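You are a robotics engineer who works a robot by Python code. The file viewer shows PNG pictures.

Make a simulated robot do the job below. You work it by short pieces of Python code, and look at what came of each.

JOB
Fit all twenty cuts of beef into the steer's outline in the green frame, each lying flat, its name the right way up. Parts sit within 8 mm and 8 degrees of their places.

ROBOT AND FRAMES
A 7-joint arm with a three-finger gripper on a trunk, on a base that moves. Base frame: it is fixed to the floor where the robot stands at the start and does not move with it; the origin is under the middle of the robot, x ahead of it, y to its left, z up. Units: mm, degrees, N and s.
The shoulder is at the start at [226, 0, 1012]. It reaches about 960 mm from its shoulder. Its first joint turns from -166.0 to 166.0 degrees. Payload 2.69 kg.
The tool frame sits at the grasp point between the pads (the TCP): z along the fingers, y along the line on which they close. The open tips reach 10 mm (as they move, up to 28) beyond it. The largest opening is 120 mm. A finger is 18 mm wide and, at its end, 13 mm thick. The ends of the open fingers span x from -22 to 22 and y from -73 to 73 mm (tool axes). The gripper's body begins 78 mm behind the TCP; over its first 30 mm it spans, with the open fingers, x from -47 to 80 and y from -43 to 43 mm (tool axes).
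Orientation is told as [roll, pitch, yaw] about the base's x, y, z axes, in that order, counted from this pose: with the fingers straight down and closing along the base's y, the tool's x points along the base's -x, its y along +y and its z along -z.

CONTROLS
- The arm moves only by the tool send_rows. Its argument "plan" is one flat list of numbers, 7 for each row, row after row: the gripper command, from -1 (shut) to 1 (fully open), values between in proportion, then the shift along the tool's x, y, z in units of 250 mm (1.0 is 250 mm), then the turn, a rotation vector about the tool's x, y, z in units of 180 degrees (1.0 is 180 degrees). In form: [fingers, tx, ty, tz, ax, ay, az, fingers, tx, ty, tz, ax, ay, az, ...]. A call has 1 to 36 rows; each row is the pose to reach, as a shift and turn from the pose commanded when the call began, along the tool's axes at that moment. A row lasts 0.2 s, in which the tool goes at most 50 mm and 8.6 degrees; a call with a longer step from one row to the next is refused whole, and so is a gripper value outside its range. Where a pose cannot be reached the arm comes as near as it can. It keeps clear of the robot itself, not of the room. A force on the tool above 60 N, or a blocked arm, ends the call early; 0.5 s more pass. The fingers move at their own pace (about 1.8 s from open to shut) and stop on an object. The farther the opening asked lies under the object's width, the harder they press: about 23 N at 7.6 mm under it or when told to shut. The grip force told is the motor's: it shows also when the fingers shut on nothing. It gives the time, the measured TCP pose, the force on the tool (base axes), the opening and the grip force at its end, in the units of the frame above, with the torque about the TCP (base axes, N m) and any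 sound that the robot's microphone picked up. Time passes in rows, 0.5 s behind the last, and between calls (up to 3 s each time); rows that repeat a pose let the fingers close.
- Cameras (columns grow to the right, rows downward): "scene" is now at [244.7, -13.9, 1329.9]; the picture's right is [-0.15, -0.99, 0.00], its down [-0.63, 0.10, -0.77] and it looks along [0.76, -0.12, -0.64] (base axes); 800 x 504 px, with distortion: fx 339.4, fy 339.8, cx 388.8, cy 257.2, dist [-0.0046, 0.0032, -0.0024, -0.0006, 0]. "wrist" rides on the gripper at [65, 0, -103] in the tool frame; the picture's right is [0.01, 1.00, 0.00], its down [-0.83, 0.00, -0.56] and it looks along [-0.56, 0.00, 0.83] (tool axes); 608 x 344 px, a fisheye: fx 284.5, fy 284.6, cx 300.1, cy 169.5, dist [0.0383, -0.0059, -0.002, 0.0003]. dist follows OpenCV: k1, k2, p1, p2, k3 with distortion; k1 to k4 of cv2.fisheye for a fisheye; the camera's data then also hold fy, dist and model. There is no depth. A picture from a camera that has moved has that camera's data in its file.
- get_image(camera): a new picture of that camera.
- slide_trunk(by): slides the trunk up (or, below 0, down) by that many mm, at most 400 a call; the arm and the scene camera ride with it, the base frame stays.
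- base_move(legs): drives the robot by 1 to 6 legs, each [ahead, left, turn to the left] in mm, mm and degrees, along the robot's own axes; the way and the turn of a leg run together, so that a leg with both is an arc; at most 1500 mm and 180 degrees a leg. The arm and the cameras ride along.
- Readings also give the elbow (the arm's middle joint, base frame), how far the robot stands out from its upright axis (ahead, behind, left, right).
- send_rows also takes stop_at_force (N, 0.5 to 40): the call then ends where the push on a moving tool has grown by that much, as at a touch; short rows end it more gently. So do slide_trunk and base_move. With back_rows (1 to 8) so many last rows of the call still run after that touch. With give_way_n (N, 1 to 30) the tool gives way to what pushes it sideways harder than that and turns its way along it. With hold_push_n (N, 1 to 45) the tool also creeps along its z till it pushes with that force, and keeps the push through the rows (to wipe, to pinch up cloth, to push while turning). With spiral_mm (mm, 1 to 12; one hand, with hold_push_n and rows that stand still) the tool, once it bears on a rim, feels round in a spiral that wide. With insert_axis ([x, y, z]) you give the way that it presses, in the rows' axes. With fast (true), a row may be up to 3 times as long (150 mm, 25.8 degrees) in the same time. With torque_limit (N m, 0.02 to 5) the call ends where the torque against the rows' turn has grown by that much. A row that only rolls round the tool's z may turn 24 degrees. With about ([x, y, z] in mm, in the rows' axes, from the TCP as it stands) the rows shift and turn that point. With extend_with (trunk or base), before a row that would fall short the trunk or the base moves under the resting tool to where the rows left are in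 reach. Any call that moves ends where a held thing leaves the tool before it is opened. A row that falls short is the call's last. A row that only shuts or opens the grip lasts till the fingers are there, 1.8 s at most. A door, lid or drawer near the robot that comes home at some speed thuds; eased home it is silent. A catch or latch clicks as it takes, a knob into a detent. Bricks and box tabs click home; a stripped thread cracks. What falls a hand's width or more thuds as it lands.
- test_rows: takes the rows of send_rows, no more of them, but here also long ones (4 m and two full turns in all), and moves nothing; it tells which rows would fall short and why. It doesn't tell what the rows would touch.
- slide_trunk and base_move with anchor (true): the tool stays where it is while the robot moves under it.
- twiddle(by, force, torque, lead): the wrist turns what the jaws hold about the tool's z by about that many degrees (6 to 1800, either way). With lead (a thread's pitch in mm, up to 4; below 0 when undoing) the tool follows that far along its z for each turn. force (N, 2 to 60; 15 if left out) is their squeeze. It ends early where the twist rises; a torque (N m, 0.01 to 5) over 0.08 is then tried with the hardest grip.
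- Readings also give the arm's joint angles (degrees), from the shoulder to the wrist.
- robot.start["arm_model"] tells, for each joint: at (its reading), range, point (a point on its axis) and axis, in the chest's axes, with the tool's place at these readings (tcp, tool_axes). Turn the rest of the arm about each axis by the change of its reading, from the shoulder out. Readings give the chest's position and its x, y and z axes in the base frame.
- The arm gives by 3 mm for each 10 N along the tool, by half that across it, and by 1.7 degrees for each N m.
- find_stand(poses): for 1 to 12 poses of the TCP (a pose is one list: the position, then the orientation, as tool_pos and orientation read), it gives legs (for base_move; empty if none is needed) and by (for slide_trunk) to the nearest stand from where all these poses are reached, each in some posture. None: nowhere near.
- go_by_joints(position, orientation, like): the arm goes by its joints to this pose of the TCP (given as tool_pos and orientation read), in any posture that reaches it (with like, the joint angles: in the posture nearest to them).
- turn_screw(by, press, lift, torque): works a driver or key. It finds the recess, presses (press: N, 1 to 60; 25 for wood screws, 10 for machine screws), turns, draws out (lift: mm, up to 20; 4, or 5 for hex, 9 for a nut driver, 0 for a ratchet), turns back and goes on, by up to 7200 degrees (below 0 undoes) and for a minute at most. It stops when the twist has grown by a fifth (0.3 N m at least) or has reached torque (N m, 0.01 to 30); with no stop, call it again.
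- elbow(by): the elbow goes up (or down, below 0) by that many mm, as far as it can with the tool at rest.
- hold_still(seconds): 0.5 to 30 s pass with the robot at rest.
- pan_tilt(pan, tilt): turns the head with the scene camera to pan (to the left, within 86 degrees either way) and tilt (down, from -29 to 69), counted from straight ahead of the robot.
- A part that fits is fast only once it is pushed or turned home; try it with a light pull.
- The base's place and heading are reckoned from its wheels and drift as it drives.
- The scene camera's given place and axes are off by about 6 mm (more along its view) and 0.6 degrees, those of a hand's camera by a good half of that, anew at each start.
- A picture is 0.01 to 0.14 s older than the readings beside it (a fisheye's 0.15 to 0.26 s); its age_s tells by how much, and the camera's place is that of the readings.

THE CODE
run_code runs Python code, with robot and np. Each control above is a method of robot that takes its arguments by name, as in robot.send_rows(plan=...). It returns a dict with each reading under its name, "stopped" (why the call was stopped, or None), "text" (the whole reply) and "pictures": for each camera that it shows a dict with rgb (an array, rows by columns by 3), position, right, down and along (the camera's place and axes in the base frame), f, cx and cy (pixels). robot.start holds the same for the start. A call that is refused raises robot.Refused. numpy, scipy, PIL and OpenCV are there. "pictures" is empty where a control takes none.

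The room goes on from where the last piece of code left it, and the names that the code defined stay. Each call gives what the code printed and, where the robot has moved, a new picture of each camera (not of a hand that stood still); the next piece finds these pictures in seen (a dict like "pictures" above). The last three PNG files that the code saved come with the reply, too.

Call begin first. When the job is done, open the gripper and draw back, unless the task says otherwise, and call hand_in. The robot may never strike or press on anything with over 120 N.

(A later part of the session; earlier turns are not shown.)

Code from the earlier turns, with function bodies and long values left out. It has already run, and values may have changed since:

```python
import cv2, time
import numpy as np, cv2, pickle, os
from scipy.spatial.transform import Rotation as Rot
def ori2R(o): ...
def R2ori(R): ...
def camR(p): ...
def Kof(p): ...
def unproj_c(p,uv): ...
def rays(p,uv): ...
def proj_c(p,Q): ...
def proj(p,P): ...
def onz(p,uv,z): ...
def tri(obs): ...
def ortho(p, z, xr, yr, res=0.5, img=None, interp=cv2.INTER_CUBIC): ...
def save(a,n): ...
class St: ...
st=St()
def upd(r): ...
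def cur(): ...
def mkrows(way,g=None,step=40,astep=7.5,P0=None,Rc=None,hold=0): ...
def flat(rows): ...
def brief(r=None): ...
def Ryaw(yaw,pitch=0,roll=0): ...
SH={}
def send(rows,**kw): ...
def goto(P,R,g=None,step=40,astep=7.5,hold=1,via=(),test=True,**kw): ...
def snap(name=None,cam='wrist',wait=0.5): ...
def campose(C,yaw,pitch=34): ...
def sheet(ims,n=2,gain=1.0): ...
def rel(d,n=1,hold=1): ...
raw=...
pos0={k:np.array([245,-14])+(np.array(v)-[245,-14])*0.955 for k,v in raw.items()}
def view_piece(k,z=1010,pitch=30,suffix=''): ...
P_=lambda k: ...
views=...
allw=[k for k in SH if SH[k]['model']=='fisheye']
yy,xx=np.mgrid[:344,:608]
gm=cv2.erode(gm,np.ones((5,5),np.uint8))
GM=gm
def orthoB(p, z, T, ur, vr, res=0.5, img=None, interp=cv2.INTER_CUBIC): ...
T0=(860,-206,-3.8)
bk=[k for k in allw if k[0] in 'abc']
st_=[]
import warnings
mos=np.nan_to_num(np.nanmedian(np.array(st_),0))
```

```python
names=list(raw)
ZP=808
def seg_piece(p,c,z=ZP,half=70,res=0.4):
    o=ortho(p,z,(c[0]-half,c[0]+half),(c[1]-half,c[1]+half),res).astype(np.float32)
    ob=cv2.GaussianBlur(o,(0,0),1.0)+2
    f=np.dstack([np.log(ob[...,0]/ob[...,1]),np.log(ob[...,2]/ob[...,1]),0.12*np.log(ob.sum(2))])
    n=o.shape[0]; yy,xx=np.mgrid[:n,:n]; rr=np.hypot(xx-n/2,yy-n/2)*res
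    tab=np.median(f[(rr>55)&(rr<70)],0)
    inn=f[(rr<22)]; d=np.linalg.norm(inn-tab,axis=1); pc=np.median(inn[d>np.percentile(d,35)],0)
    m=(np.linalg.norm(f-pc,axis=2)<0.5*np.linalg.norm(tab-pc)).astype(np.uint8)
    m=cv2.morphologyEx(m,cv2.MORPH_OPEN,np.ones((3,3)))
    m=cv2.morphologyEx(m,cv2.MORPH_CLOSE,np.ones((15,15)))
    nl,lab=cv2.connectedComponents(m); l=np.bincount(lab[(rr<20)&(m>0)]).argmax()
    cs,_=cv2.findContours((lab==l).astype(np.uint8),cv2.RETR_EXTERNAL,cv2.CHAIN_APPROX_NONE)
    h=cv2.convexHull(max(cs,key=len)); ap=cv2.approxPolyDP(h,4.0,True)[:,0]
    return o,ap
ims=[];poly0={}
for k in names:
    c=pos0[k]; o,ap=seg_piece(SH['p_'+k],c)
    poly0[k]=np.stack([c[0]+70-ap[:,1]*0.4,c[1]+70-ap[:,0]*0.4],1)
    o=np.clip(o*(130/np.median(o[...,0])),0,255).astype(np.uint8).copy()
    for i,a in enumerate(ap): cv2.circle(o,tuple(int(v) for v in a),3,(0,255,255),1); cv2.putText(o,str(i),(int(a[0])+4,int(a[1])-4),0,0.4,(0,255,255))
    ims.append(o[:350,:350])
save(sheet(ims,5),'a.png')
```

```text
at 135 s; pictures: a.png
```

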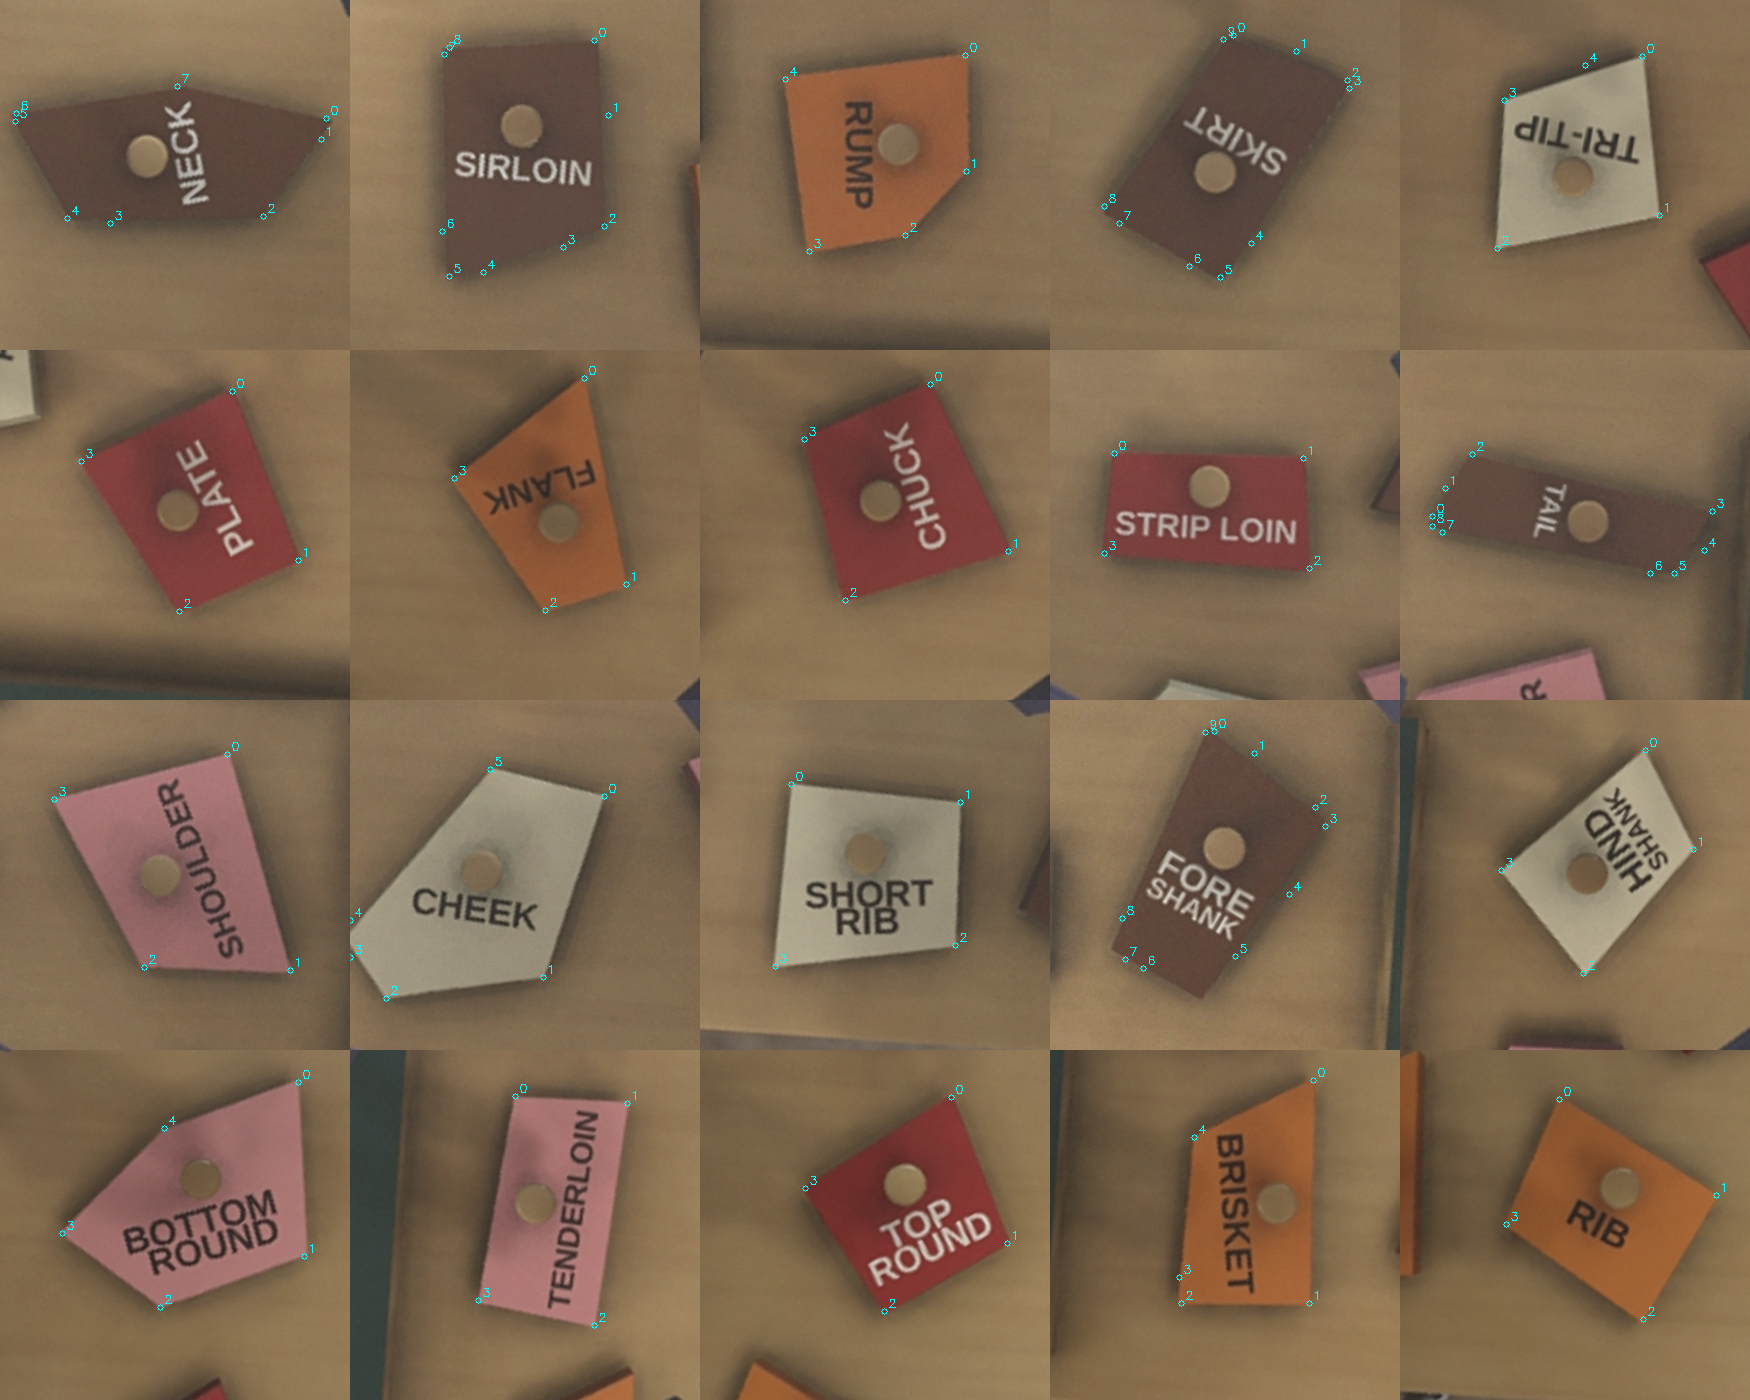

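```python
man={
'NECK':([(14,117),(178,86),(333,120),(263,217),(70,219)],(197,203),(180,103),(147,156)),
'SIRLOIN':([(443,46),(596,39),(606,229),(449,283)],(455,164),(591,174),(521,125)),
'RUMP':([(965,55),(967,172),(905,236),(809,251),(785,79)],(859,100),(860,208),(898,144)),
'SKIRT':([(1227,32),(1356,83),(1221,281),(1099,211)],(1280,166),(1190,118),(1215,172)),
'TRITIP':([(1643,55),(1660,215),(1497,248),(1504,100)],(1640,152),(1515,128),(1573,177)),
'PLATE':([(233,390),(299,560),(179,611),(81,461)],(240,552),(190,445),(177,510)),
'FLANK':([(585,377),(627,584),(545,610),(453,479)],(595,471),(487,503),(558,522)),
'CHUCK':([(931,383),(1009,551),(845,600),(804,439)],(932,548),(896,425),(880,500)),
'STRIP':([(1114,452),(1304,457),(1310,569),(1103,553)],(1116,523),(1297,532),(1209,485)),
'OXTAIL':([(1472,453),(1714,510),(1677,577),(1431,526)],(1556,486),(1544,538),(1588,521)),
'SHOULDER':([(228,753),(291,971),(144,967),(54,799)],(232,957),(168,781),(160,875)),
'CHEEK':([(604,796),(543,977),(386,998),(341,941),(491,768)],(412,900),(537,918),(481,871)),
'SHORTRIB':([(791,784),(961,802),(955,945),(775,966)],(806,895),(932,893),(865,853)),
'FORESHANK':([(1209,728),(1331,818),(1203,1000),(1111,950)],(1162,861),(1250,911),(1224,848)),
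'HINDSHANK':([(1646,749),(1694,849),(1584,974),(1501,870)],(1642,885),(1593,817),(1587,873)),
'BOTTOMROUND':([(299,1081),(305,1256),(160,1307),(62,1233),(164,1128)],(125,1243),(275,1201),(200,1178)),
'TENDERLOIN':([(515,1096),(628,1102),(595,1326),(478,1300)],(558,1307),(588,1111),(535,1203)),
'TOPROUND':([(952,1096),(1008,1243),(884,1312),(805,1188)],(873,1274),(989,1222),(905,1184)),
'BRISKET':([(1314,1079),(1310,1304),(1180,1303),(1194,1137)],(1229,1134),(1240,1292),(1276,1202)),
'RIB':([(1559,1098),(1717,1195),(1643,1320),(1506,1224)],(1571,1210),(1625,1240),(1619,1187))}
def rot2(a): a=np.radians(a); return np.array([[np.cos(a),-np.sin(a)],[np.sin(a),np.cos(a)]])
# world xy = pos + rot2(ang) @ local(u,v);  ang = heading of the text's reading direction
PC={}
for i,k in enumerate(names):
    off=np.array([(i%5)*350,(i//5)*350]); c=pos0[k]
    f=lambda a:(lambda a:np.stack([c[0]+70-a[:,1]*0.4,c[1]+70-a[:,0]*0.4],1))(np.array(a,float).reshape(-1,2)-off)
    v,t0,t1,kn=man[k]; V=f(v); d=(f(t1)-f(t0))[0]; ang=np.degrees(np.arctan2(d[1],d[0]))
    p=SH['p_'+k]; K=onz(p,proj(p,[*f(kn)[0],ZP]),827)[0,:2]
    L=(V-K)@rot2(ang)
    if np.cross(L[1]-L[0],L[2]-L[1])<0: L=L[::-1]
    PC[k]=dict(pos=K,ang=ang,poly=L)
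    print(k,K.round(1),round(ang,1),L.round(1).tolist())
can=np.full((1000,1600,3),40,np.uint8)
def tile(k,half=80,res=0.4):
    return orthoB(SH['p_'+k],ZP,(*PC[k]['pos'],PC[k]['ang']+90),(-half,half),(-half,half),res)
save(sheet([np.clip(tile(k,72)*(130/np.median(tile(k)[...,0])),0,255) for k in names],5),'a.png')
```

```text
NECK [1137.  282.] 9.6 [[-18.6, 35.2], [-30.8, -41.1], [2.8, -75.2], [26.6, -16.3], [25.3, 50.4]]
SIRLOIN [1170.2  107.9] -94.2 [[-24.3, -63.1], [36.8, -37.0], [27.2, 38.5], [-33.6, 31.3]]
RUMP [1130.3   -6.4] -179.5 [[-27.4, -44.4], [41.5, -35.4], [35.9, 3.0], [10.5, 28.1], [-36.3, 27.7]]
SKIRT [1134.  -125.9] 61.9 [[34.1, 35.5], [-22.1, 37.2], [-32.5, -58.1], [22.6, -51.8]]
TRITIP [1144.1 -307.3] 79.1 [[33.0, -25.1], [24.6, 33.6], [-36.9, 8.3], [-18.2, -53.3]]
PLATE [1090.6 -397.8] 25.0 [[34.7, 26.2], [-36.2, 16.1], [-38.1, -36.0], [34.7, -40.9]]
FLANK [1093.2 -574.1] 106.5 [[34.1, -28.2], [13.7, 32.5], [-20.7, 31.9], [-28.1, -52.3]]
CHUCK [1123.2 -678.5] 16.3 [[32.7, 21.8], [-33.7, 24.2], [-33.3, -44.3], [39.9, -33.2]]
STRIP [1018.8  296.6] -92.8 [[-41.5, -27.9], [41.5, -30.2], [36.9, 14.4], [-39.1, 12.7]]
OXTAIL [1013.5  168.3] 167.0 [[16.0, -60.5], [13.7, 40.0], [-15.7, 48.4], [-16.1, -51.0]]
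SHOULDER [913.3 191.2] 20.0 [[43.4, 29.8], [-32.0, 18.9], [-53.6, -35.8], [36.9, -41.9]]
CHEEK [900.6 316.3] -98.2 [[-3.4, 41.3], [-52.9, -35.8], [-31.8, -55.8], [29.1, -38.5], [42.9, 36.6]]
SHORTRIB [768.4 291.4] -89.1 [[-37.1, -43.5], [35.1, -36.2], [38.4, 20.9], [-29.5, 29.2]]
FORESHANK [786.8 186.2] -119.6 [[-19.4, -56.9], [22.5, -56.1], [31.0, 32.5], [-29.2, 39.7]]
HINDSHANK [ 957.2 -551.1] 35.8 [[20.8, 26.7], [-32.4, 24.1], [-17.6, -40.8], [26.1, -48.6]]
BOTTOMROUND [ 947.  -692.7] -74.4 [[-7.3, 24.4], [-57.9, -5.0], [-28.2, -44.1], [33.2, -40.1], [49.7, 27.9]]
TENDERLOIN [ 845.3 -531.1] -8.7 [[-41.1, 16.1], [-44.3, -31.7], [46.3, -31.2], [41.8, 13.8]]
TOPROUND [ 829.7 -684.7] -65.9 [[-35.3, 16.1], [-26.8, -42.1], [29.8, -37.2], [33.4, 25.6]]
BRISKET [ 731.1 -553.8] -176.0 [[-28.7, -28.8], [37.2, -39.0], [41.2, 12.8], [-48.5, 20.7]]
RIB [ 723.9 -648.7] -119.1 [[-31.5, -32.8], [35.1, -39.7], [36.7, 18.3], [-37.4, 21.6]]
at 135 s; pictures: a.png
```

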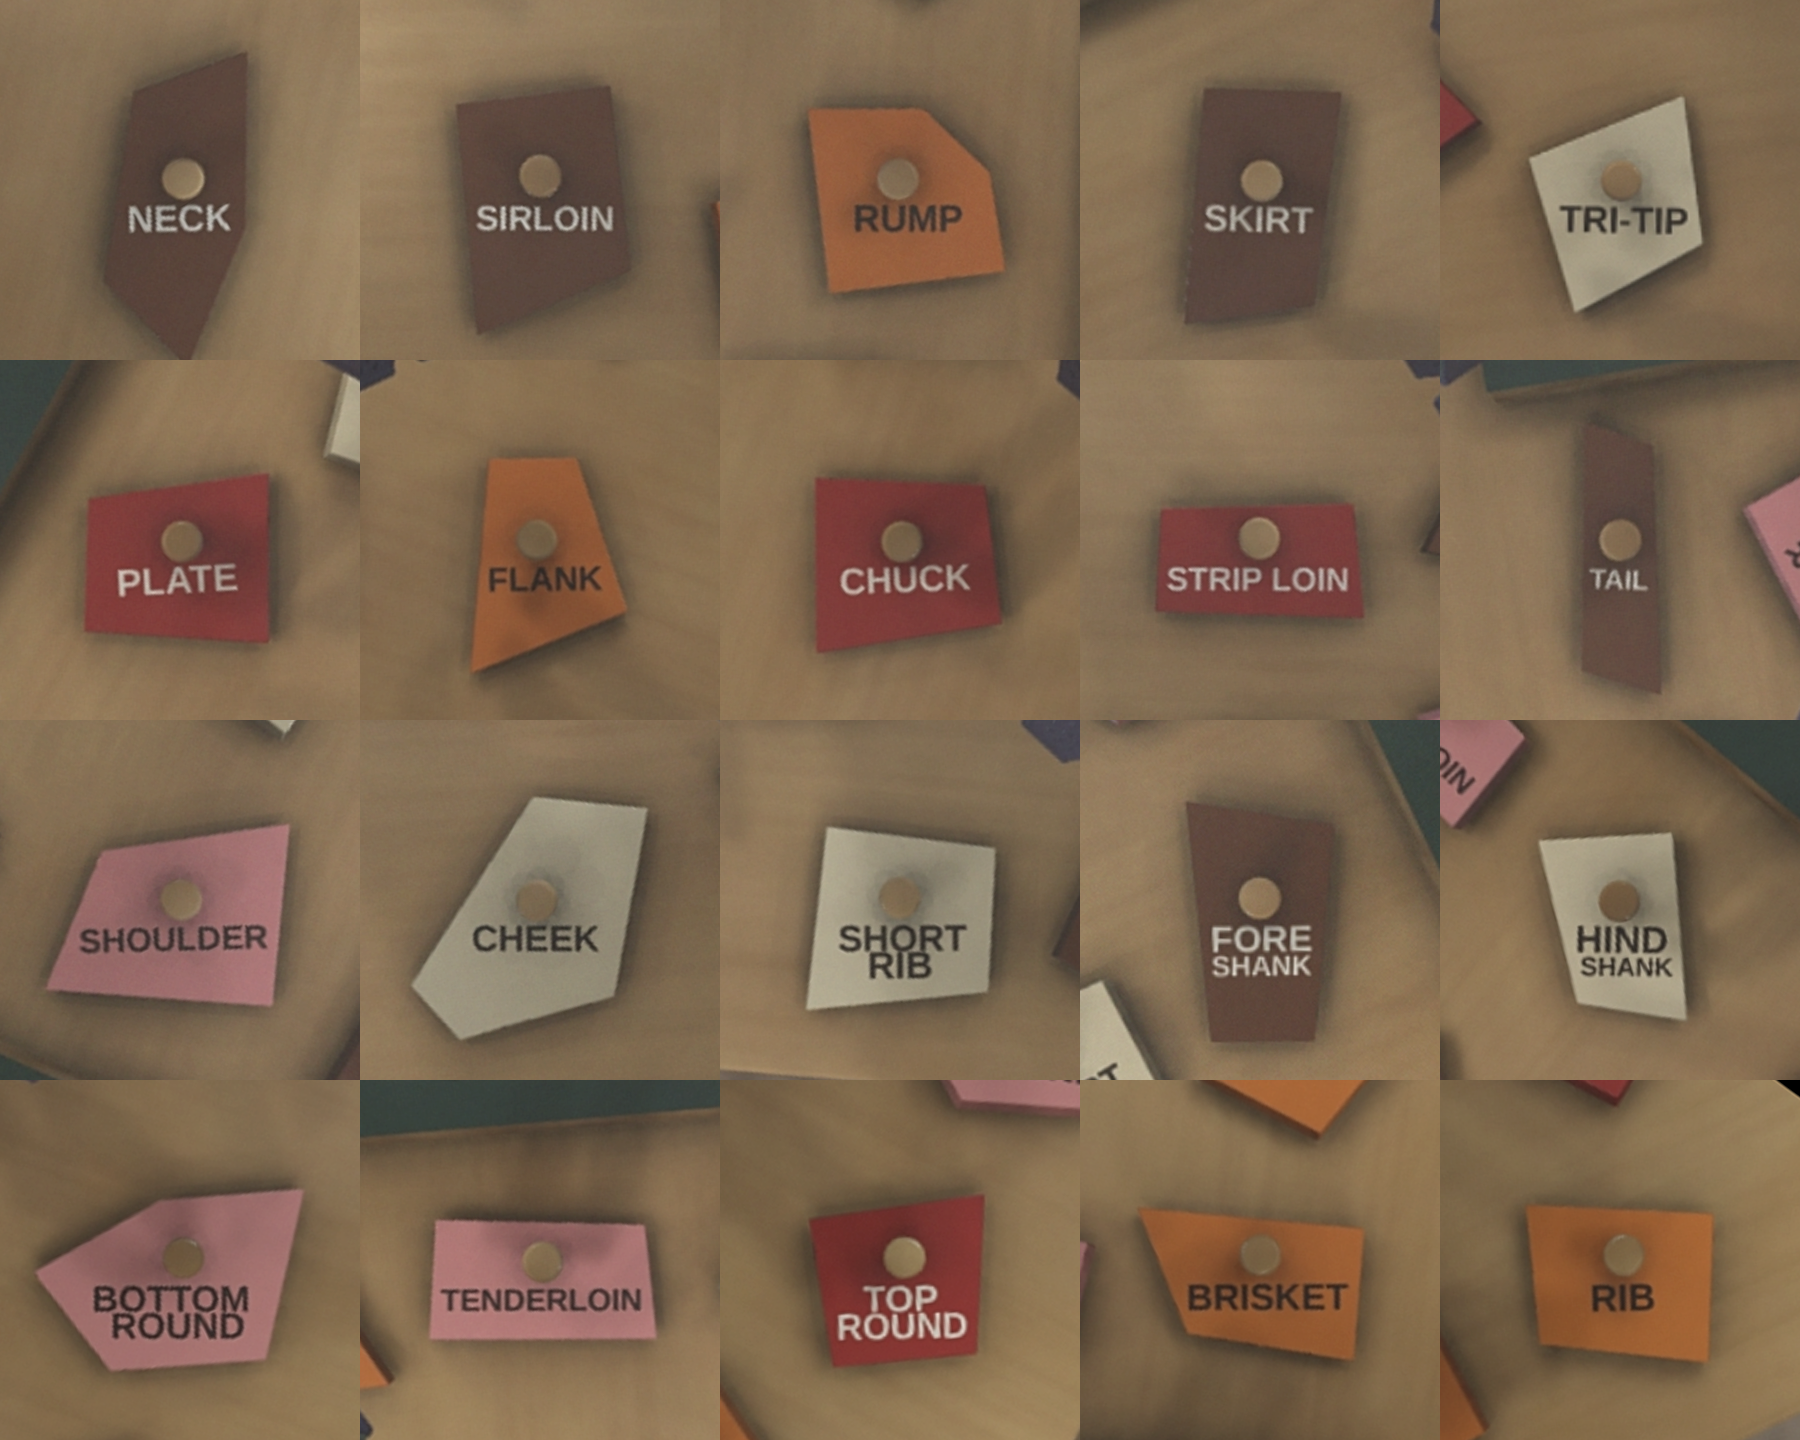

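```python
def crop(k,x0,y0,w=100,h=70,s=8,g=2.0):
    im=SH[k]['rgb'] if isinstance(k,str) else k['rgb']
    return np.clip(cv2.resize(im[y0:y0+h,x0:x0+w],None,fx=s,fy=s,interpolation=cv2.INTER_NEAREST)*g,0,255)
save(sheet([crop('b2',275,180),crop('c1',110,50),crop('p_CHEEK',150,0+270-240+60),crop('p_SKIRT',230,110)],2),'a.png')
print(SH['b2']['rgb'][150,350:375]); print(SH['b2']['rgb'][150,285:300])
```

```text
[[90 93 89]
 [87 90 86]
 [86 89 85]
 [85 89 84]
 [81 85 81]
 [80 84 80]
 [77 80 76]
 [76 79 74]
 [73 75 71]
 [68 71 66]
 [68 70 66]
 [64 66 62]
 [61 62 58]
 [61 60 55]
 [60 56 48]
 [63 56 46]
 [61 56 46]
 [51 50 43]
 [42 45 41]
 [42 47 44]
 [41 47 44]
 [42 48 45]
 [42 48 44]
 [42 49 45]
 [41 48 44]]
[[40 45 43]
 [39 44 41]
 [39 45 41]
 [40 45 41]
 [38 44 39]
 [40 45 40]
 [44 46 42]
 [50 51 47]
 [56 57 54]
 [57 59 56]
 [60 62 59]
 [59 62 58]
 [61 64 60]
 [64 67 63]
 [65 67 63]]
at 135 s; pictures: a.png
```

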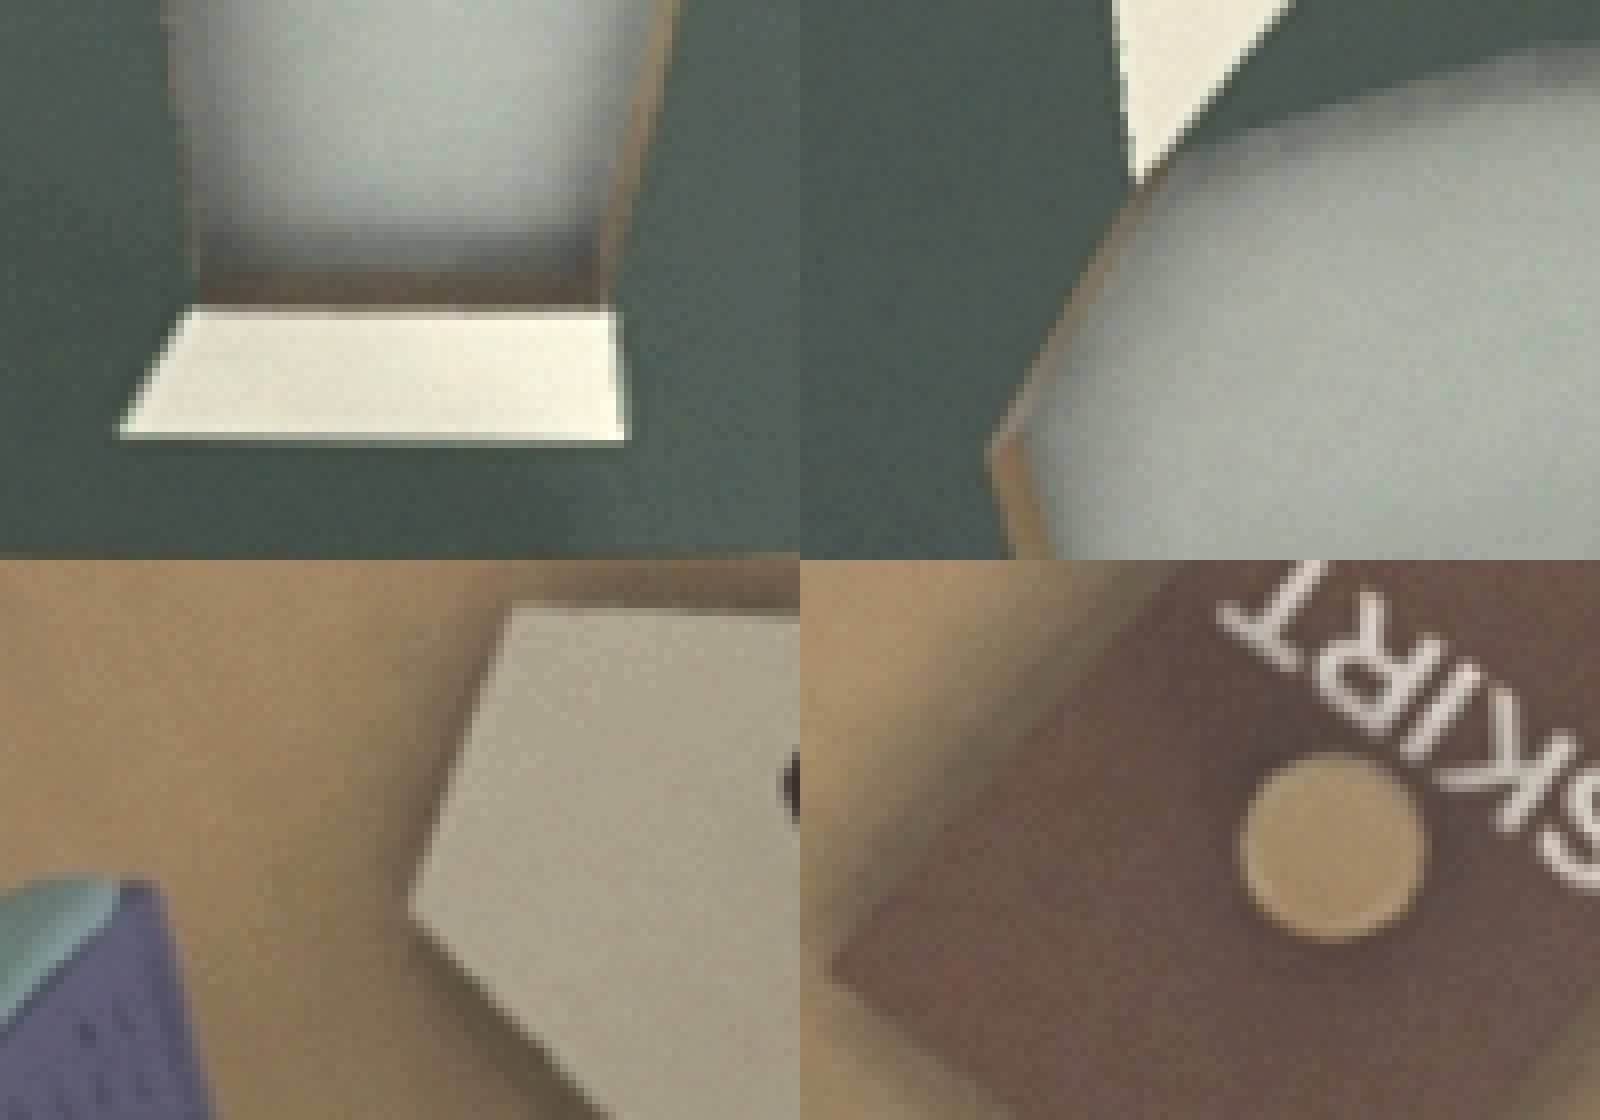

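```python
src4 = r'''
from scipy.ndimage import map_coordinates, gaussian_filter1d
from scipy.optimize import least_squares
import scipy.sparse as sp
COL={'NECK':'brown','SIRLOIN':'brown','RUMP':'orange','SKIRT':'brown','TRITIP':'cream','PLATE':'red','FLANK':'orange','CHUCK':'red','STRIP':'red','OXTAIL':'brown','SHOULDER':'pink','CHEEK':'cream','SHORTRIB':'cream','FORESHANK':'brown','HINDSHANK':'cream','BOTTOMROUND':'pink','TENDERLOIN':'pink','TOPROUND':'red','BRISKET':'orange','RIB':'orange'}
def feat(p,t):
    # scalar picture that FALLS when leaving the face
    c=p.setdefault('_f',{})
    if t not in c:
        im=p['rgb'].astype(np.float32); R,G,B=im[...,0],im[...,1],im[...,2]
        s=np.median(G[GM>0])
        f={'green':lambda:-R,'white':lambda:G,'cream':lambda:(G+B)/2,'pink':lambda:(R+B)/2,'orange':lambda:R-0.35*B,
           'red':lambda:0.8*(R-1.25*G),'brown':lambda:2.2*(R-1.3*G+0.15*B),'knob':lambda:(R+G)/2}[t]()
        c[t]=f*(70/s)
    return c[t]
def find_edges(p,A,B,t,W=3.0,sp_mm=3.0,margin=2.5,minstr=2.5,mask=None,occl=None,sig=0.7):
    # edge A->B (3D), face on the left seen from above; returns pixel points, strengths, offsets
    L=np.linalg.norm(B-A); n=int((L-2*margin)/sp_mm)+1
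    if L<2*margin+0.2: return np.zeros((0,2)),np.zeros(0),np.zeros(0)
    s=(np.linspace(margin,L-margin,n) if n>1 else np.array([L/2]))/L
    X=A+(B-A)*s[:,None]; e=(B-A)/L; out=np.array([e[1],-e[0],0])
    Q=(X-p['position'])@camR(p); ok=Q[:,2]>20
    if occl is not None: ok&=~occl(X,p['position'])
    uv=proj(p,X); tg=proj(p,X+e*0.5)-uv; sc=np.linalg.norm(tg,axis=1)*2; tg/=np.maximum(np.linalg.norm(tg,axis=1),1e-9)[:,None]
    nn=np.stack([tg[:,1],-tg[:,0]],1); o=proj(p,X+out*0.5)-uv; so=(nn*o).sum(1); nn*=np.sign(so)[:,None]
    H,Wd=p['rgb'].shape[:2]; mask=GM if mask is None else mask
    ok&=(np.abs(so)*2>0.45)
    for d in (-W-1,0,W+1):
        q=np.round(uv+nn*d).astype(int); ins=(q[:,0]>=2)&(q[:,0]<Wd-2)&(q[:,1]>=2)&(q[:,1]<H-2)
        ok&=ins; ok[ok]&=mask[q[ok,1],q[ok,0]]>0
    if not ok.any(): return np.zeros((0,2)),np.zeros(0),np.zeros(0)
    uv,nn,tg,sc=uv[ok],nn[ok],tg[ok],sc[ok]
    ds=np.arange(-W-3,W+3.01,0.25); ts=np.array([-1,-.5,0,.5,1])
    G=uv[:,None,None]+nn[:,None,None]*ds[None,:,None,None]+(tg*np.minimum(sc*sp_mm/2,2.5)[:,None])[:,None,None]*ts[None,None,:,None]
    pr=map_coordinates(feat(p,t),[G[...,1],G[...,0]],order=1,mode='nearest').mean(2)
    g=-gaussian_filter1d(pr,sig/0.25,axis=1,order=1)/0.25
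    loc=np.zeros_like(g,bool); loc[:,1:-1]=(g[:,1:-1]>g[:,:-2])&(g[:,1:-1]>=g[:,2:])
    sc_=np.where(loc&(np.abs(ds)<=W),g*np.exp(-0.5*(ds/(W*0.8))**2),-1)
    i=np.clip(sc_.argmax(1),1,len(ds)-2); r=np.arange(len(i)); a,b,c=g[r,i-1],g[r,i],g[r,i+1]
    off=ds[i]+0.25*0.5*(a-c)/np.minimum(a-2*b+c,-1e-6)
    k=(sc_[r,i]>0)&(b>minstr)
    return (uv+nn*off[:,None])[k],b[k],off[k]
def withpose(p,C,R):
    q=dict(p); q['_f']=p.setdefault('_f',{}); q['position']=np.array(C,float); q['right'],q['down'],q['along']=R[:,0],R[:,1],R[:,2]; return q
def applyd(C,R,d): return C+R@d[:3],R@Rot.from_rotvec(np.radians(d[3:])).as_matrix()
'''
open('lib4.py','w').write(src4); exec(src4)
m2b=lambda a:np.array([(-320+0.4*c,200-0.4*r) for c,r in a],float)
outl=[(178,195),(60,378),(110,438),(258,398),(345,487),(398,608),(412,612),(425,847),(540,847),(558,632),(740,655),(880,628),(1025,573),(1105,660),(1128,665),(1165,828),(1280,848),(1268,660),(1298,520),(1310,330),(1297,232),(1232,165),(1110,165),(960,182),(770,190),(600,175),(410,163),(310,200),(245,203)]
BM={'outline':(m2b(outl)[::-1],'green'),'tail':(m2b([(1341,283),(1414,298),(1428,545),(1345,527)]),'green'),
'rect':(m2b([(8,72),(8,938),(1475,938),(1482,67)]),'green'),
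'horn':(m2b([(148,95),(142,132),(183,190),(238,198),(168,133)]),'white'),
'ear':(m2b([(346,115),(290,132),(261,198),(325,186)]),'white'),
'tt':(m2b([(1300,225),(1340,280),(1410,296),(1366,228)]),'white'),
'tuft':(m2b([(1347,530),(1402,660),(1429,548)]),'white'),
'h1':(m2b([(423,846),(403,890),(550,893),(540,846)]),'white'),
'h2':(m2b([(1168,830),(1147,885),(1290,894),(1286,850)]),'white')}
def b2w(uv,T): return np.array(T[:2])+np.asarray(uv)@rot2(T[2]-90).T
def w2b(xy,T): return (np.asarray(xy)-np.array(T[:2]))@rot2(T[2]-90)
def area(P): return 0.5*np.sum(P[:,0]*np.roll(P[:,1],-1)-P[:,1]*np.roll(P[:,0],-1))
print({k:round(area(v[0])) for k,v in BM.items()})
def draw(p,polys,g=1.8,s=2):
    im=np.clip(cv2.resize(p['rgb'],None,fx=s,fy=s,interpolation=cv2.INTER_CUBIC)*g,0,255).astype(np.uint8)
    for P,col in polys:
        for a,b in zip(P,np.roll(P,-1,0)):
            X=a+(b-a)*np.linspace(0,1,12)[:,None]
            if (((X-p['position'])@camR(p))[:,2]<5).any(): continue
            cv2.polylines(im,[np.round(((proj(p,X)+.5)*s-.5)*16).astype(np.int32)],False,col,1,cv2.LINE_AA,4)
    return im
z3=lambda P,z:np.c_[P,np.full(len(P),z)]
save(sheet([draw(SH[k],[(z3(b2w(v[0],T0),815),(0,255,255)) for v in BM.values()],s=1) for k in ('a0','b2','c1','c3','c7','p_HINDSHANK')],2),'a.png')
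```

```text
{'outline': -85639, 'tail': -3040, 'rect': 204339, 'horn': 436, 'ear': 600, 'tt': 605, 'tuft': 774, 'h1': 962, 'h2': 1053}
at 135 s; pictures: a.png
```

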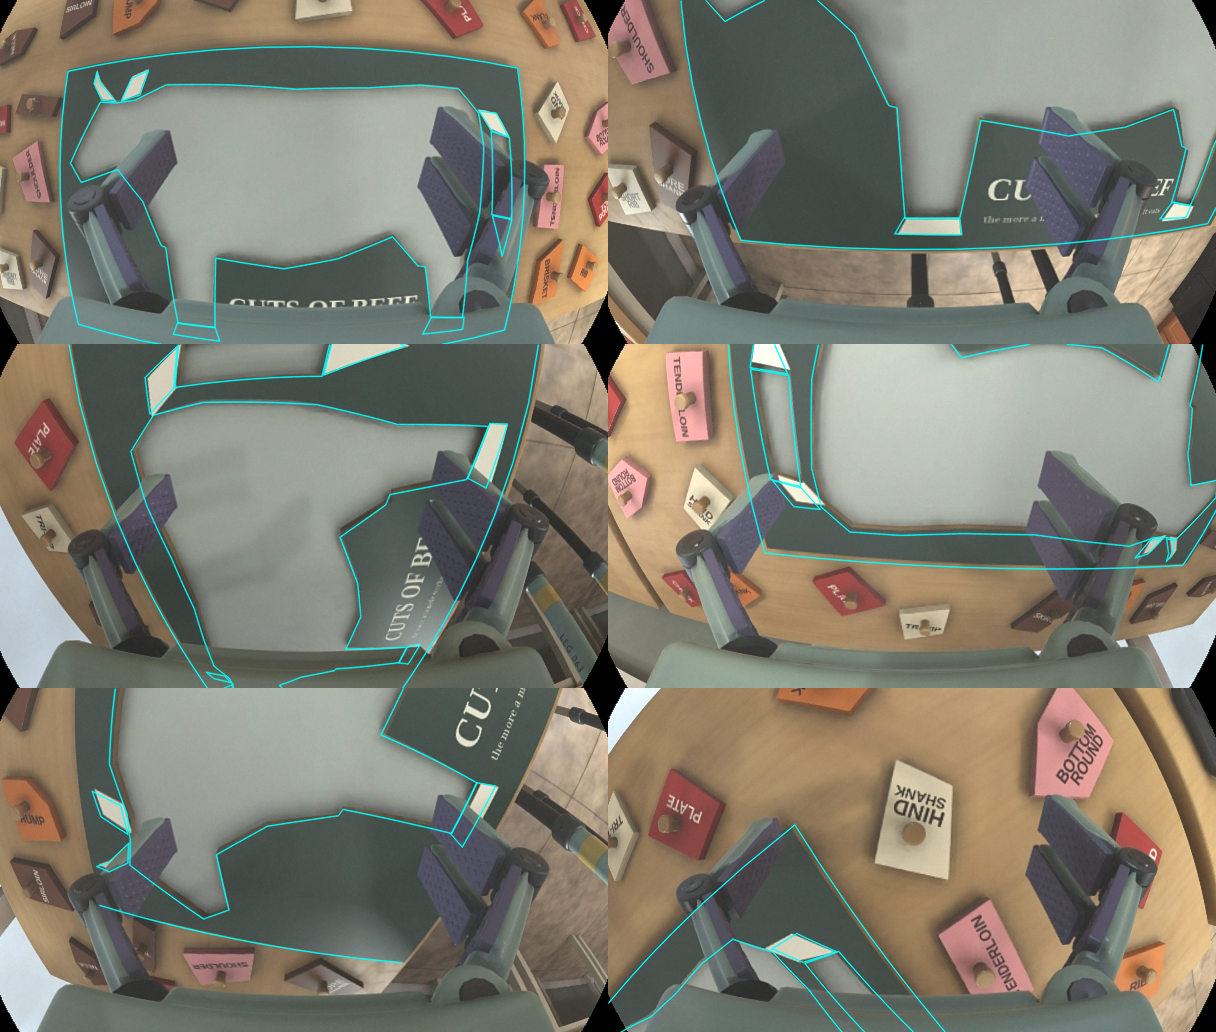

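```python
def build(BM,PCs):
    V=[];zg=[];E=[];idx={}
    for k,(P,t) in BM.items():
        i0=len(V); idx[k]=list(range(i0,i0+len(P))); V+=list(b2w(P,T0)); zg+=[0]*len(P)
        for i in range(len(P)):
            tt=t; mid=(P[i]+P[(i+1)%len(P)])/2
            if k=='outline' and mid[1]<-128: tt='white'
            if k=='outline' and -250<mid[0]<-190 and mid[1]>110: tt='skip' if mid[0]<-222 else 'skip'
            if k=='tail' and i in(0,2): tt='white'
            if (k,i) in [('horn',2),('ear',2),('tt',1),('tuft',2),('h1',3),('h2',3)]: tt='skip'
            if tt!='skip': E.append((i0+i,i0+(i+1)%len(P),tt,k))
    for k,q in PCs.items():
        P=q['pos']+q['poly']@rot2(q['ang']).T
        i0=len(V); idx[k]=list(range(i0,i0+len(P))); V+=list(P); zg+=[1]*len(P)
        for i in range(len(P)): E.append((i0+i,i0+(i+1)%len(P),COL[k],k))
    return np.array(V),np.array(zg),E,idx
def knob_occl(knobs,ztop):
    knobs=np.array(knobs)
    def f(X,C):
        if len(knobs)==0: return np.zeros(len(X),bool)
        t=((ztop-X[:,2])/(C[2]-X[:,2]))[:,None]; Y=X[:,:2]+(C[:2]-X[:,:2])*t
        d=Y-X[:,:2]; r=knobs[None]-X[:,None,:2]; s=np.clip((r*d[:,None]).sum(2)/np.maximum((d*d).sum(1),1e-9)[:,None],0,1)
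        return (np.linalg.norm(r-d[:,None]*s[...,None],axis=2)<10).any(1)
    return f
class BA:
    def __init__(s,keys,BM,PCs,z,he=None,D=None):
        s.keys=keys; s.V,s.zg,s.E,s.idx=build(BM,PCs); s.z=np.array(z,float); s.he=np.zeros(6) if he is None else he.copy(); s.D=np.zeros((len(keys),6)) if D is None else D.copy()
        s.C0=np.array([SH[k]['position'] for k in keys]); s.R0=np.array([camR(SH[k]) for k in keys]); s.sig=np.array([1,1,1,.15,.15,.15])
    def poses(s,he=None,D=None):
        d=(s.he if he is None else he)+(s.D if D is None else D)
        return s.C0+np.einsum('nij,nj->ni',s.R0,d[:,:3]), s.R0@Rot.from_rotvec(np.radians(d[:,3:])).as_matrix()
    def cam(s,k):
        C,R=s.poses(); i=s.keys.index(k); return withpose(SH[k],C[i],R[i])
    def measure(s,W):
        C,R=s.poses(); X=np.c_[s.V,s.z[s.zg]]; M=[]
        oc=knob_occl([PC[k]['pos'] for k in PC],s.z[1]+21)
        for i,k in enumerate(s.keys):
            p=withpose(SH[k],C[i],R[i])
            for j,(a,b,t,nm) in enumerate(s.E):
                A,B=X[a],X[b]; mid=(A+B)/2
                if nm in PC:
                    if nm=='TRITIP' and k[0]=='a': continue
                    e=B-A; out=np.array([e[1],-e[0],0]); 
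                    if out@(C[i]-mid)>0 or np.linalg.norm((C[i]-mid)[:2])>230: continue
                uv,stg,off=find_edges(p,A,B,t,W,occl=oc,sp_mm=4 if nm!='rect' else 8,margin=2.0)
                if len(uv): M.append(np.c_[np.full(len(uv),i),np.full(len(uv),j),unproj_c(p,uv),stg,uv])
        s.M=np.vstack(M)
    def solve(s,fixV=False,fs=0.4,nfev=15,vs=3.0):
        M=s.M; ii=M[:,0].astype(int); jj=M[:,1].astype(int); ea=np.array([e[0] for e in s.E])[jj]; eb=np.array([e[1] for e in s.E])[jj]
        n=len(s.keys); nv=len(s.V); V0=s.V.copy(); w=np.minimum(M[:,5]/8,1)
        def unp(x): return x[:6],x[6:8],x[8:8+6*n].reshape(n,6),x[8+6*n:].reshape(nv,2)
        def rr(x):
            he,z,D,V=unp(x); C,R=s.poses(he,D); X=np.c_[V,z[s.zg]]
            nn=np.cross(X[ea]-C[ii],X[eb]-C[ii]); nn/=np.linalg.norm(nn,axis=1)[:,None]
            return 284.5*np.einsum('ni,nij,nj->n',nn,R[ii],M[:,2:5])
        x=np.r_[s.he,s.z,s.D.ravel(),s.V.ravel()]; N=len(M)
        pw=np.r_[1/np.array([4,4,4,.5,.5,.5]),0,0,np.tile(1/s.sig,n),np.full(2*nv,100 if fixV else 1/vs)]; xp=np.r_[np.zeros(6),s.z,np.zeros(6*n),V0.ravel()]
        for it in range(nfev):
            r=rr(x); rows=[];cols=[];vals=[]; ar=np.arange(N)
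            for c in range(6):
                y=x.copy(); y[c]+=1e-4; d=(rr(y)-r)/1e-4
                rows+=[ar,ar];cols+=[np.full(N,c),8+6*ii+c];vals+=[d,d]
            for c in (6,7):
                y=x.copy(); y[c]+=1e-4; rows.append(ar);cols.append(np.full(N,c));vals.append((rr(y)-r)/1e-4)
            he,z,D,V=unp(x); C,R=s.poses(he,D); X=np.c_[V,z[s.zg]]; dw=np.einsum('nij,nj->ni',R[ii],M[:,2:5])
            def r2(Xa,Xb):
                nn=np.cross(Xa-C[ii],Xb-C[ii]); return 284.5*(nn*dw).sum(1)/np.linalg.norm(nn,axis=1)
            for c in range(2):
                e=np.eye(3)[c]*1e-4
                rows+=[ar,ar];cols+=[8+6*n+2*ea+c,8+6*n+2*eb+c];vals+=[(r2(X[ea]+e,X[eb])-r)/1e-4,(r2(X[ea],X[eb]+e)-r)/1e-4]
            J=sp.csr_matrix((np.concatenate(vals),(np.concatenate(rows),np.concatenate(cols))),shape=(N,len(x)))
            ww=w**2/(1+(r/fs)**2)/0.6**2
            H=(J.T@sp.diags(ww)@J).toarray()+np.diag(pw**2+1e-9); g=J.T@(ww*r)+pw**2*(x-xp)
            x=x-np.linalg.solve(H,g)
        s.he,s.z,s.D,s.V=[a.copy() for a in unp(x)]; s.r=rr(x); s.cov=np.linalg.inv(H)
        print('N',N,'med|r|',np.median(np.abs(s.r)).round(3),'out',(np.abs(s.r)>1).mean().round(3),'he',s.he.round(2),'z',s.z.round(2),'+-',np.sqrt(np.diag(s.cov))[:8].round(2),'Dstd',s.D.std(0).round(2))
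keys=[k for k in SH if k!='p_TRITIP0' or True]
t0=time.time()
ba=BA(keys,BM,PC,[815,810])
for W,fs,vs in ((7,2.5,0.5),(5,1.5,1),(4,1,2),(3,0.6,2),(2,0.4,2),(2,0.4,2)):
    ba.measure(W); ba.solve(fs=fs,nfev=6,vs=vs); print(time.time()-t0)
```

```text
N 10861 med|r| 0.149 out 0.086 he [ 1.95 -1.28  4.43 -0.34 -0.4  -0.41] z [811.09 805.72] +- [0.16 0.23 0.63 0.03 0.03 0.02 0.65 0.66] Dstd [0.91 0.7  0.98 0.13 0.1  0.1 ]
6.240543603897095
N 11151 med|r| 0.114 out 0.072 he [ 1.94 -1.04  4.17 -0.34 -0.4  -0.44] z [811.44 806.14] +- [0.17 0.24 0.64 0.03 0.03 0.03 0.66 0.67] Dstd [0.88 0.74 0.96 0.08 0.09 0.09]
11.33314299583435
N 11180 med|r| 0.091 out 0.059 he [ 1.75 -0.45  3.52 -0.31 -0.37 -0.43] z [812.37 807.08] +- [0.19 0.28 0.66 0.03 0.03 0.03 0.7  0.71] Dstd [0.73 0.67 0.84 0.07 0.08 0.06]
17.255486726760864
N 11116 med|r| 0.075 out 0.044 he [ 1.56 -0.05  3.15 -0.29 -0.36 -0.42] z [813.1  807.74] +- [0.19 0.28 0.66 0.03 0.03 0.03 0.7  0.71] Dstd [0.64 0.6  0.78 0.06 0.07 0.06]
23.556450843811035
N 11035 med|r| 0.067 out 0.025 he [ 1.43  0.23  2.81 -0.29 -0.35 -0.41] z [813.69 808.31] +- [0.19 0.28 0.66 0.03 0.03 0.03 0.7  0.71] Dstd [0.61 0.57 0.72 0.05 0.06 0.05]
29.511449098587036
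N 11007 med|r| 0.067 out 0.022 he [ 1.37  0.44  2.57 -0.29 -0.35 -0.41] z [814.08 808.7 ] +- [0.19 0.28 0.66 0.03 0.03 0.03 0.7  0.71] Dstd [0.59 0.55 0.71 0.05 0.06 0.05]
35.46343016624451
at 135 s; pictures: none, as the robot has not moved
```

```python
ba.sig=np.array([.7,.7,.7,.07,.07,.07])
for i in range(2):
    ba.measure(2); ba.solve(fs=0.4,nfev=8,vs=15)
for k,d in zip(ba.keys,ba.D): print(k,(camR(SH[k])@d[:3]).round(1),d[3:].round(2),end=' | ')
Rr=ba.V[ba.idx['rect']]; print(Rr, [np.linalg.norm(Rr[i]-Rr[(i+1)%4]).round(1) for i in range(4)],[np.degrees(np.arctan2(*(Rr[(i+1)%4]-Rr[i])[::-1])).round(2) for i in range(4)])
d=(Rr[2]-Rr[1])+(Rr[3]-Rr[0]); TB=(*Rr.mean(0),np.degrees(np.arctan2(d[1],d[0]))+90); print(TB)
def mosaic(cams,z,T,ur=(-320,320),vr=(-200,200),res=0.4,pw=4):
    acc=0;ws=0
    for p in cams:
        o=orthoB(p,z,T,ur,vr,res).astype(np.float32); m=orthoB(p,z,T,ur,vr,res,p.get('mask',GM),cv2.INTER_NEAREST)
        U,V=np.meshgrid(np.arange(ur[0],ur[1],res),np.arange(vr[1],vr[0],-res)); c=w2b(p['position'][:2],T)
        w=(m>0)*(1e4/((U-c[0])**2+(V-c[1])**2+(p['position'][2]-z)**2))**pw
        acc=acc+o*w[...,None];ws=ws+w
    return acc/np.maximum(ws,1e-20)[...,None]
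mos=mosaic([ba.cam(k) for k in bk],ba.z[0],TB)
im=np.clip(mos*2,0,255).astype(np.uint8)
for k in BM:
    for i,v in enumerate(w2b(ba.V[ba.idx[k]],TB)):
        c=(int(round((v[0]+320)/.4)),int(round((200-v[1])/.4))); cv2.circle(im,c,3,(255,255,0),1)
        if k=='outline': cv2.putText(im,str(i),(c[0]+5,c[1]-5),0,0.45,(255,255,0))
save(im,'a.png')
```

```text
N 10998 med|r| 0.071 out 0.02 he [ 1.29  1.37  1.58 -0.31 -0.35 -0.43] z [815.73 810.27] +- [0.17 0.3  0.55 0.02 0.02 0.03 0.66 0.66] Dstd [0.54 0.55 0.65 0.03 0.03 0.04]
N 10963 med|r| 0.071 out 0.021 he [ 1.29  1.41  1.53 -0.3  -0.35 -0.43] z [815.8  810.34] +- [0.17 0.3  0.55 0.02 0.02 0.03 0.66 0.66] Dstd [0.54 0.55 0.65 0.03 0.03 0.04]
a0 [0.3 0.3 0.4] [-0.    0.05  0.07] | a1 [ 0.6 -0.3  1.6] [ 0.02 -0.01  0.06] | a2 [-0.   0.   0.4] [-0.    0.   -0.01] | a3 [ 0.6 -0.4  0.1] [0.03 0.   0.04] | p_TRITIP [-0.6  1.  -0.1] [-0.03 -0.03  0.02] | p_PLATE [ 0.1 -0.1 -0.5] [0.   0.04 0.04] | p_FLANK [-0.6 -0.   0. ] [-0.03  0.02 -0.  ] | p_CHUCK [-0.2 -0.3  0.2] [-0.    0.01 -0.01] | p_BOTTOMROUND [-0.5 -1.2 -0.5] [ 0.04  0.06 -0.05] | p_HINDSHANK [-0.5 -0.2 -0.5] [ 0.01  0.04 -0.1 ] | p_TRITIP0 [-0.1  0.4  0.3] [ 0.04 -0.05  0.01] | p_TOPROUND [ 0.4  0.3 -0.6] [-0.01  0.02  0.06] | p_RIB [ 0.3 -0.1 -0.2] [ 0.   -0.01 -0.02] | p_BRISKET [-1.  -0.2 -0.8] [ 0.    0.07 -0.04] | p_TENDERLOIN [0.5 0.8 1.1] [ 0.05 -0.06 -0.01] | p_SKIRT [-0.3  0.2  0.2] [-0.01 -0.06  0.02] | p_RUMP [-0.4  0.7  0.2] [-0.   -0.04  0.03] | p_SIRLOIN [ 0.2 -0.3 -0.1] [0.   0.01 0.03] | p_NECK [-0.7  0.4 -0.8] [-0.   -0.01  0.01] | p_STRIP [-0.5 -0.3  0.6] [-0.    0.02  0.01] | p_OXTAIL [ 0.2 -0.3 -0.6] [-0.   -0.    0.05] | p_SHOULDER [ 0.5  1.3 -0.1] [ 0.06  0.   -0.02] | p_CHEEK [-1.3 -0.8  0.5] [-0.01 -0.04  0.01] | p_SHORTRIB [ 0.3  0.4 -0.5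] [ 0.03 -0.02 -0.03] | p_FORESHANK [ 0.5 -0.8 -0.5] [-0.    0.01  0.04] | b0 [ 0.2 -0.6 -0.8] [0.02 0.04 0.05] | b1 [0.7 0.8 0.1] [ 0.03 -0.03  0.01] | b2 [ 0.   0.2 -0.9] [ 0.   -0.03  0.02] | b3 [-0.1  0.1  1. ] [ 0.01 -0.01  0.02] | b4 [-1.  -0.5 -1.1] [-0.04 -0.05 -0.03] | b5 [-0.8  0.3 -0.6] [-0.01  0.02 -0.06] | b6 [-0.1 -0.7 -0.6] [ 0.01  0.04 -0.04] | b7 [ 0.8 -1.4  1.5] [-0.03  0.06 -0.03] | b8 [ 0.8  0.3 -0.1] [ 0.03  0.03 -0.03] | b9 [0.5 0.3 0. ] [ 0.03 -0.05  0.04] | c0 [0.2 0.9 0.8] [-0.03  0.03  0.02] | c1 [-0.4 -0.5  1.2] [ 0.02 -0.01  0.03] | c2 [ 0.1 -0.  -0.1] [-0.01  0.04 -0.02] | c3 [0.4 0.3 0.8] [-0.04 -0.01  0.05] | c4 [-0.3  0.3 -0.3] [ 0.01  0.03 -0.04] | c5 [-0.2  0.3 -1.1] [-0.04  0.01 -0.08] | c6 [0.5 0.5 1.1] [-0.06 -0.04 -0.1 ] | c7 [ 0.5 -1.1 -0.1] [-0.02  0.02 -0.01] | c8 [-0.1  0.4 -0.1] [-0.02 -0.05 -0.03] | c9 [ 0.9  0.1 -0.2] [ 0.02 -0.03  0.02] | c10 [ 0.2 -0.2 -0.2] [-0.01 -0.01 -0.  ] | c11 [-0.7 -0.   0.1] [-0.07 -0.02  0.01] | [[1049.03035743  100.60540396]
 [ 702.29762331  121.71921034]
 [ 666.34799389 -464.36647133]
 [1013.26500963 -485.35753778]] [np.float64(347.4), np.float64(587.2), np.float64(347.6), np.float64(587.1)] [np.float64(176.52), np.float64(-93.51), np.float64(-3.46), np.float64(86.51)]
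(np.float64(857.7352460664345), np.float64(-181.84984870183638), np.float64(-3.5014324720686005))
at 135 s; pictures: a.png
```

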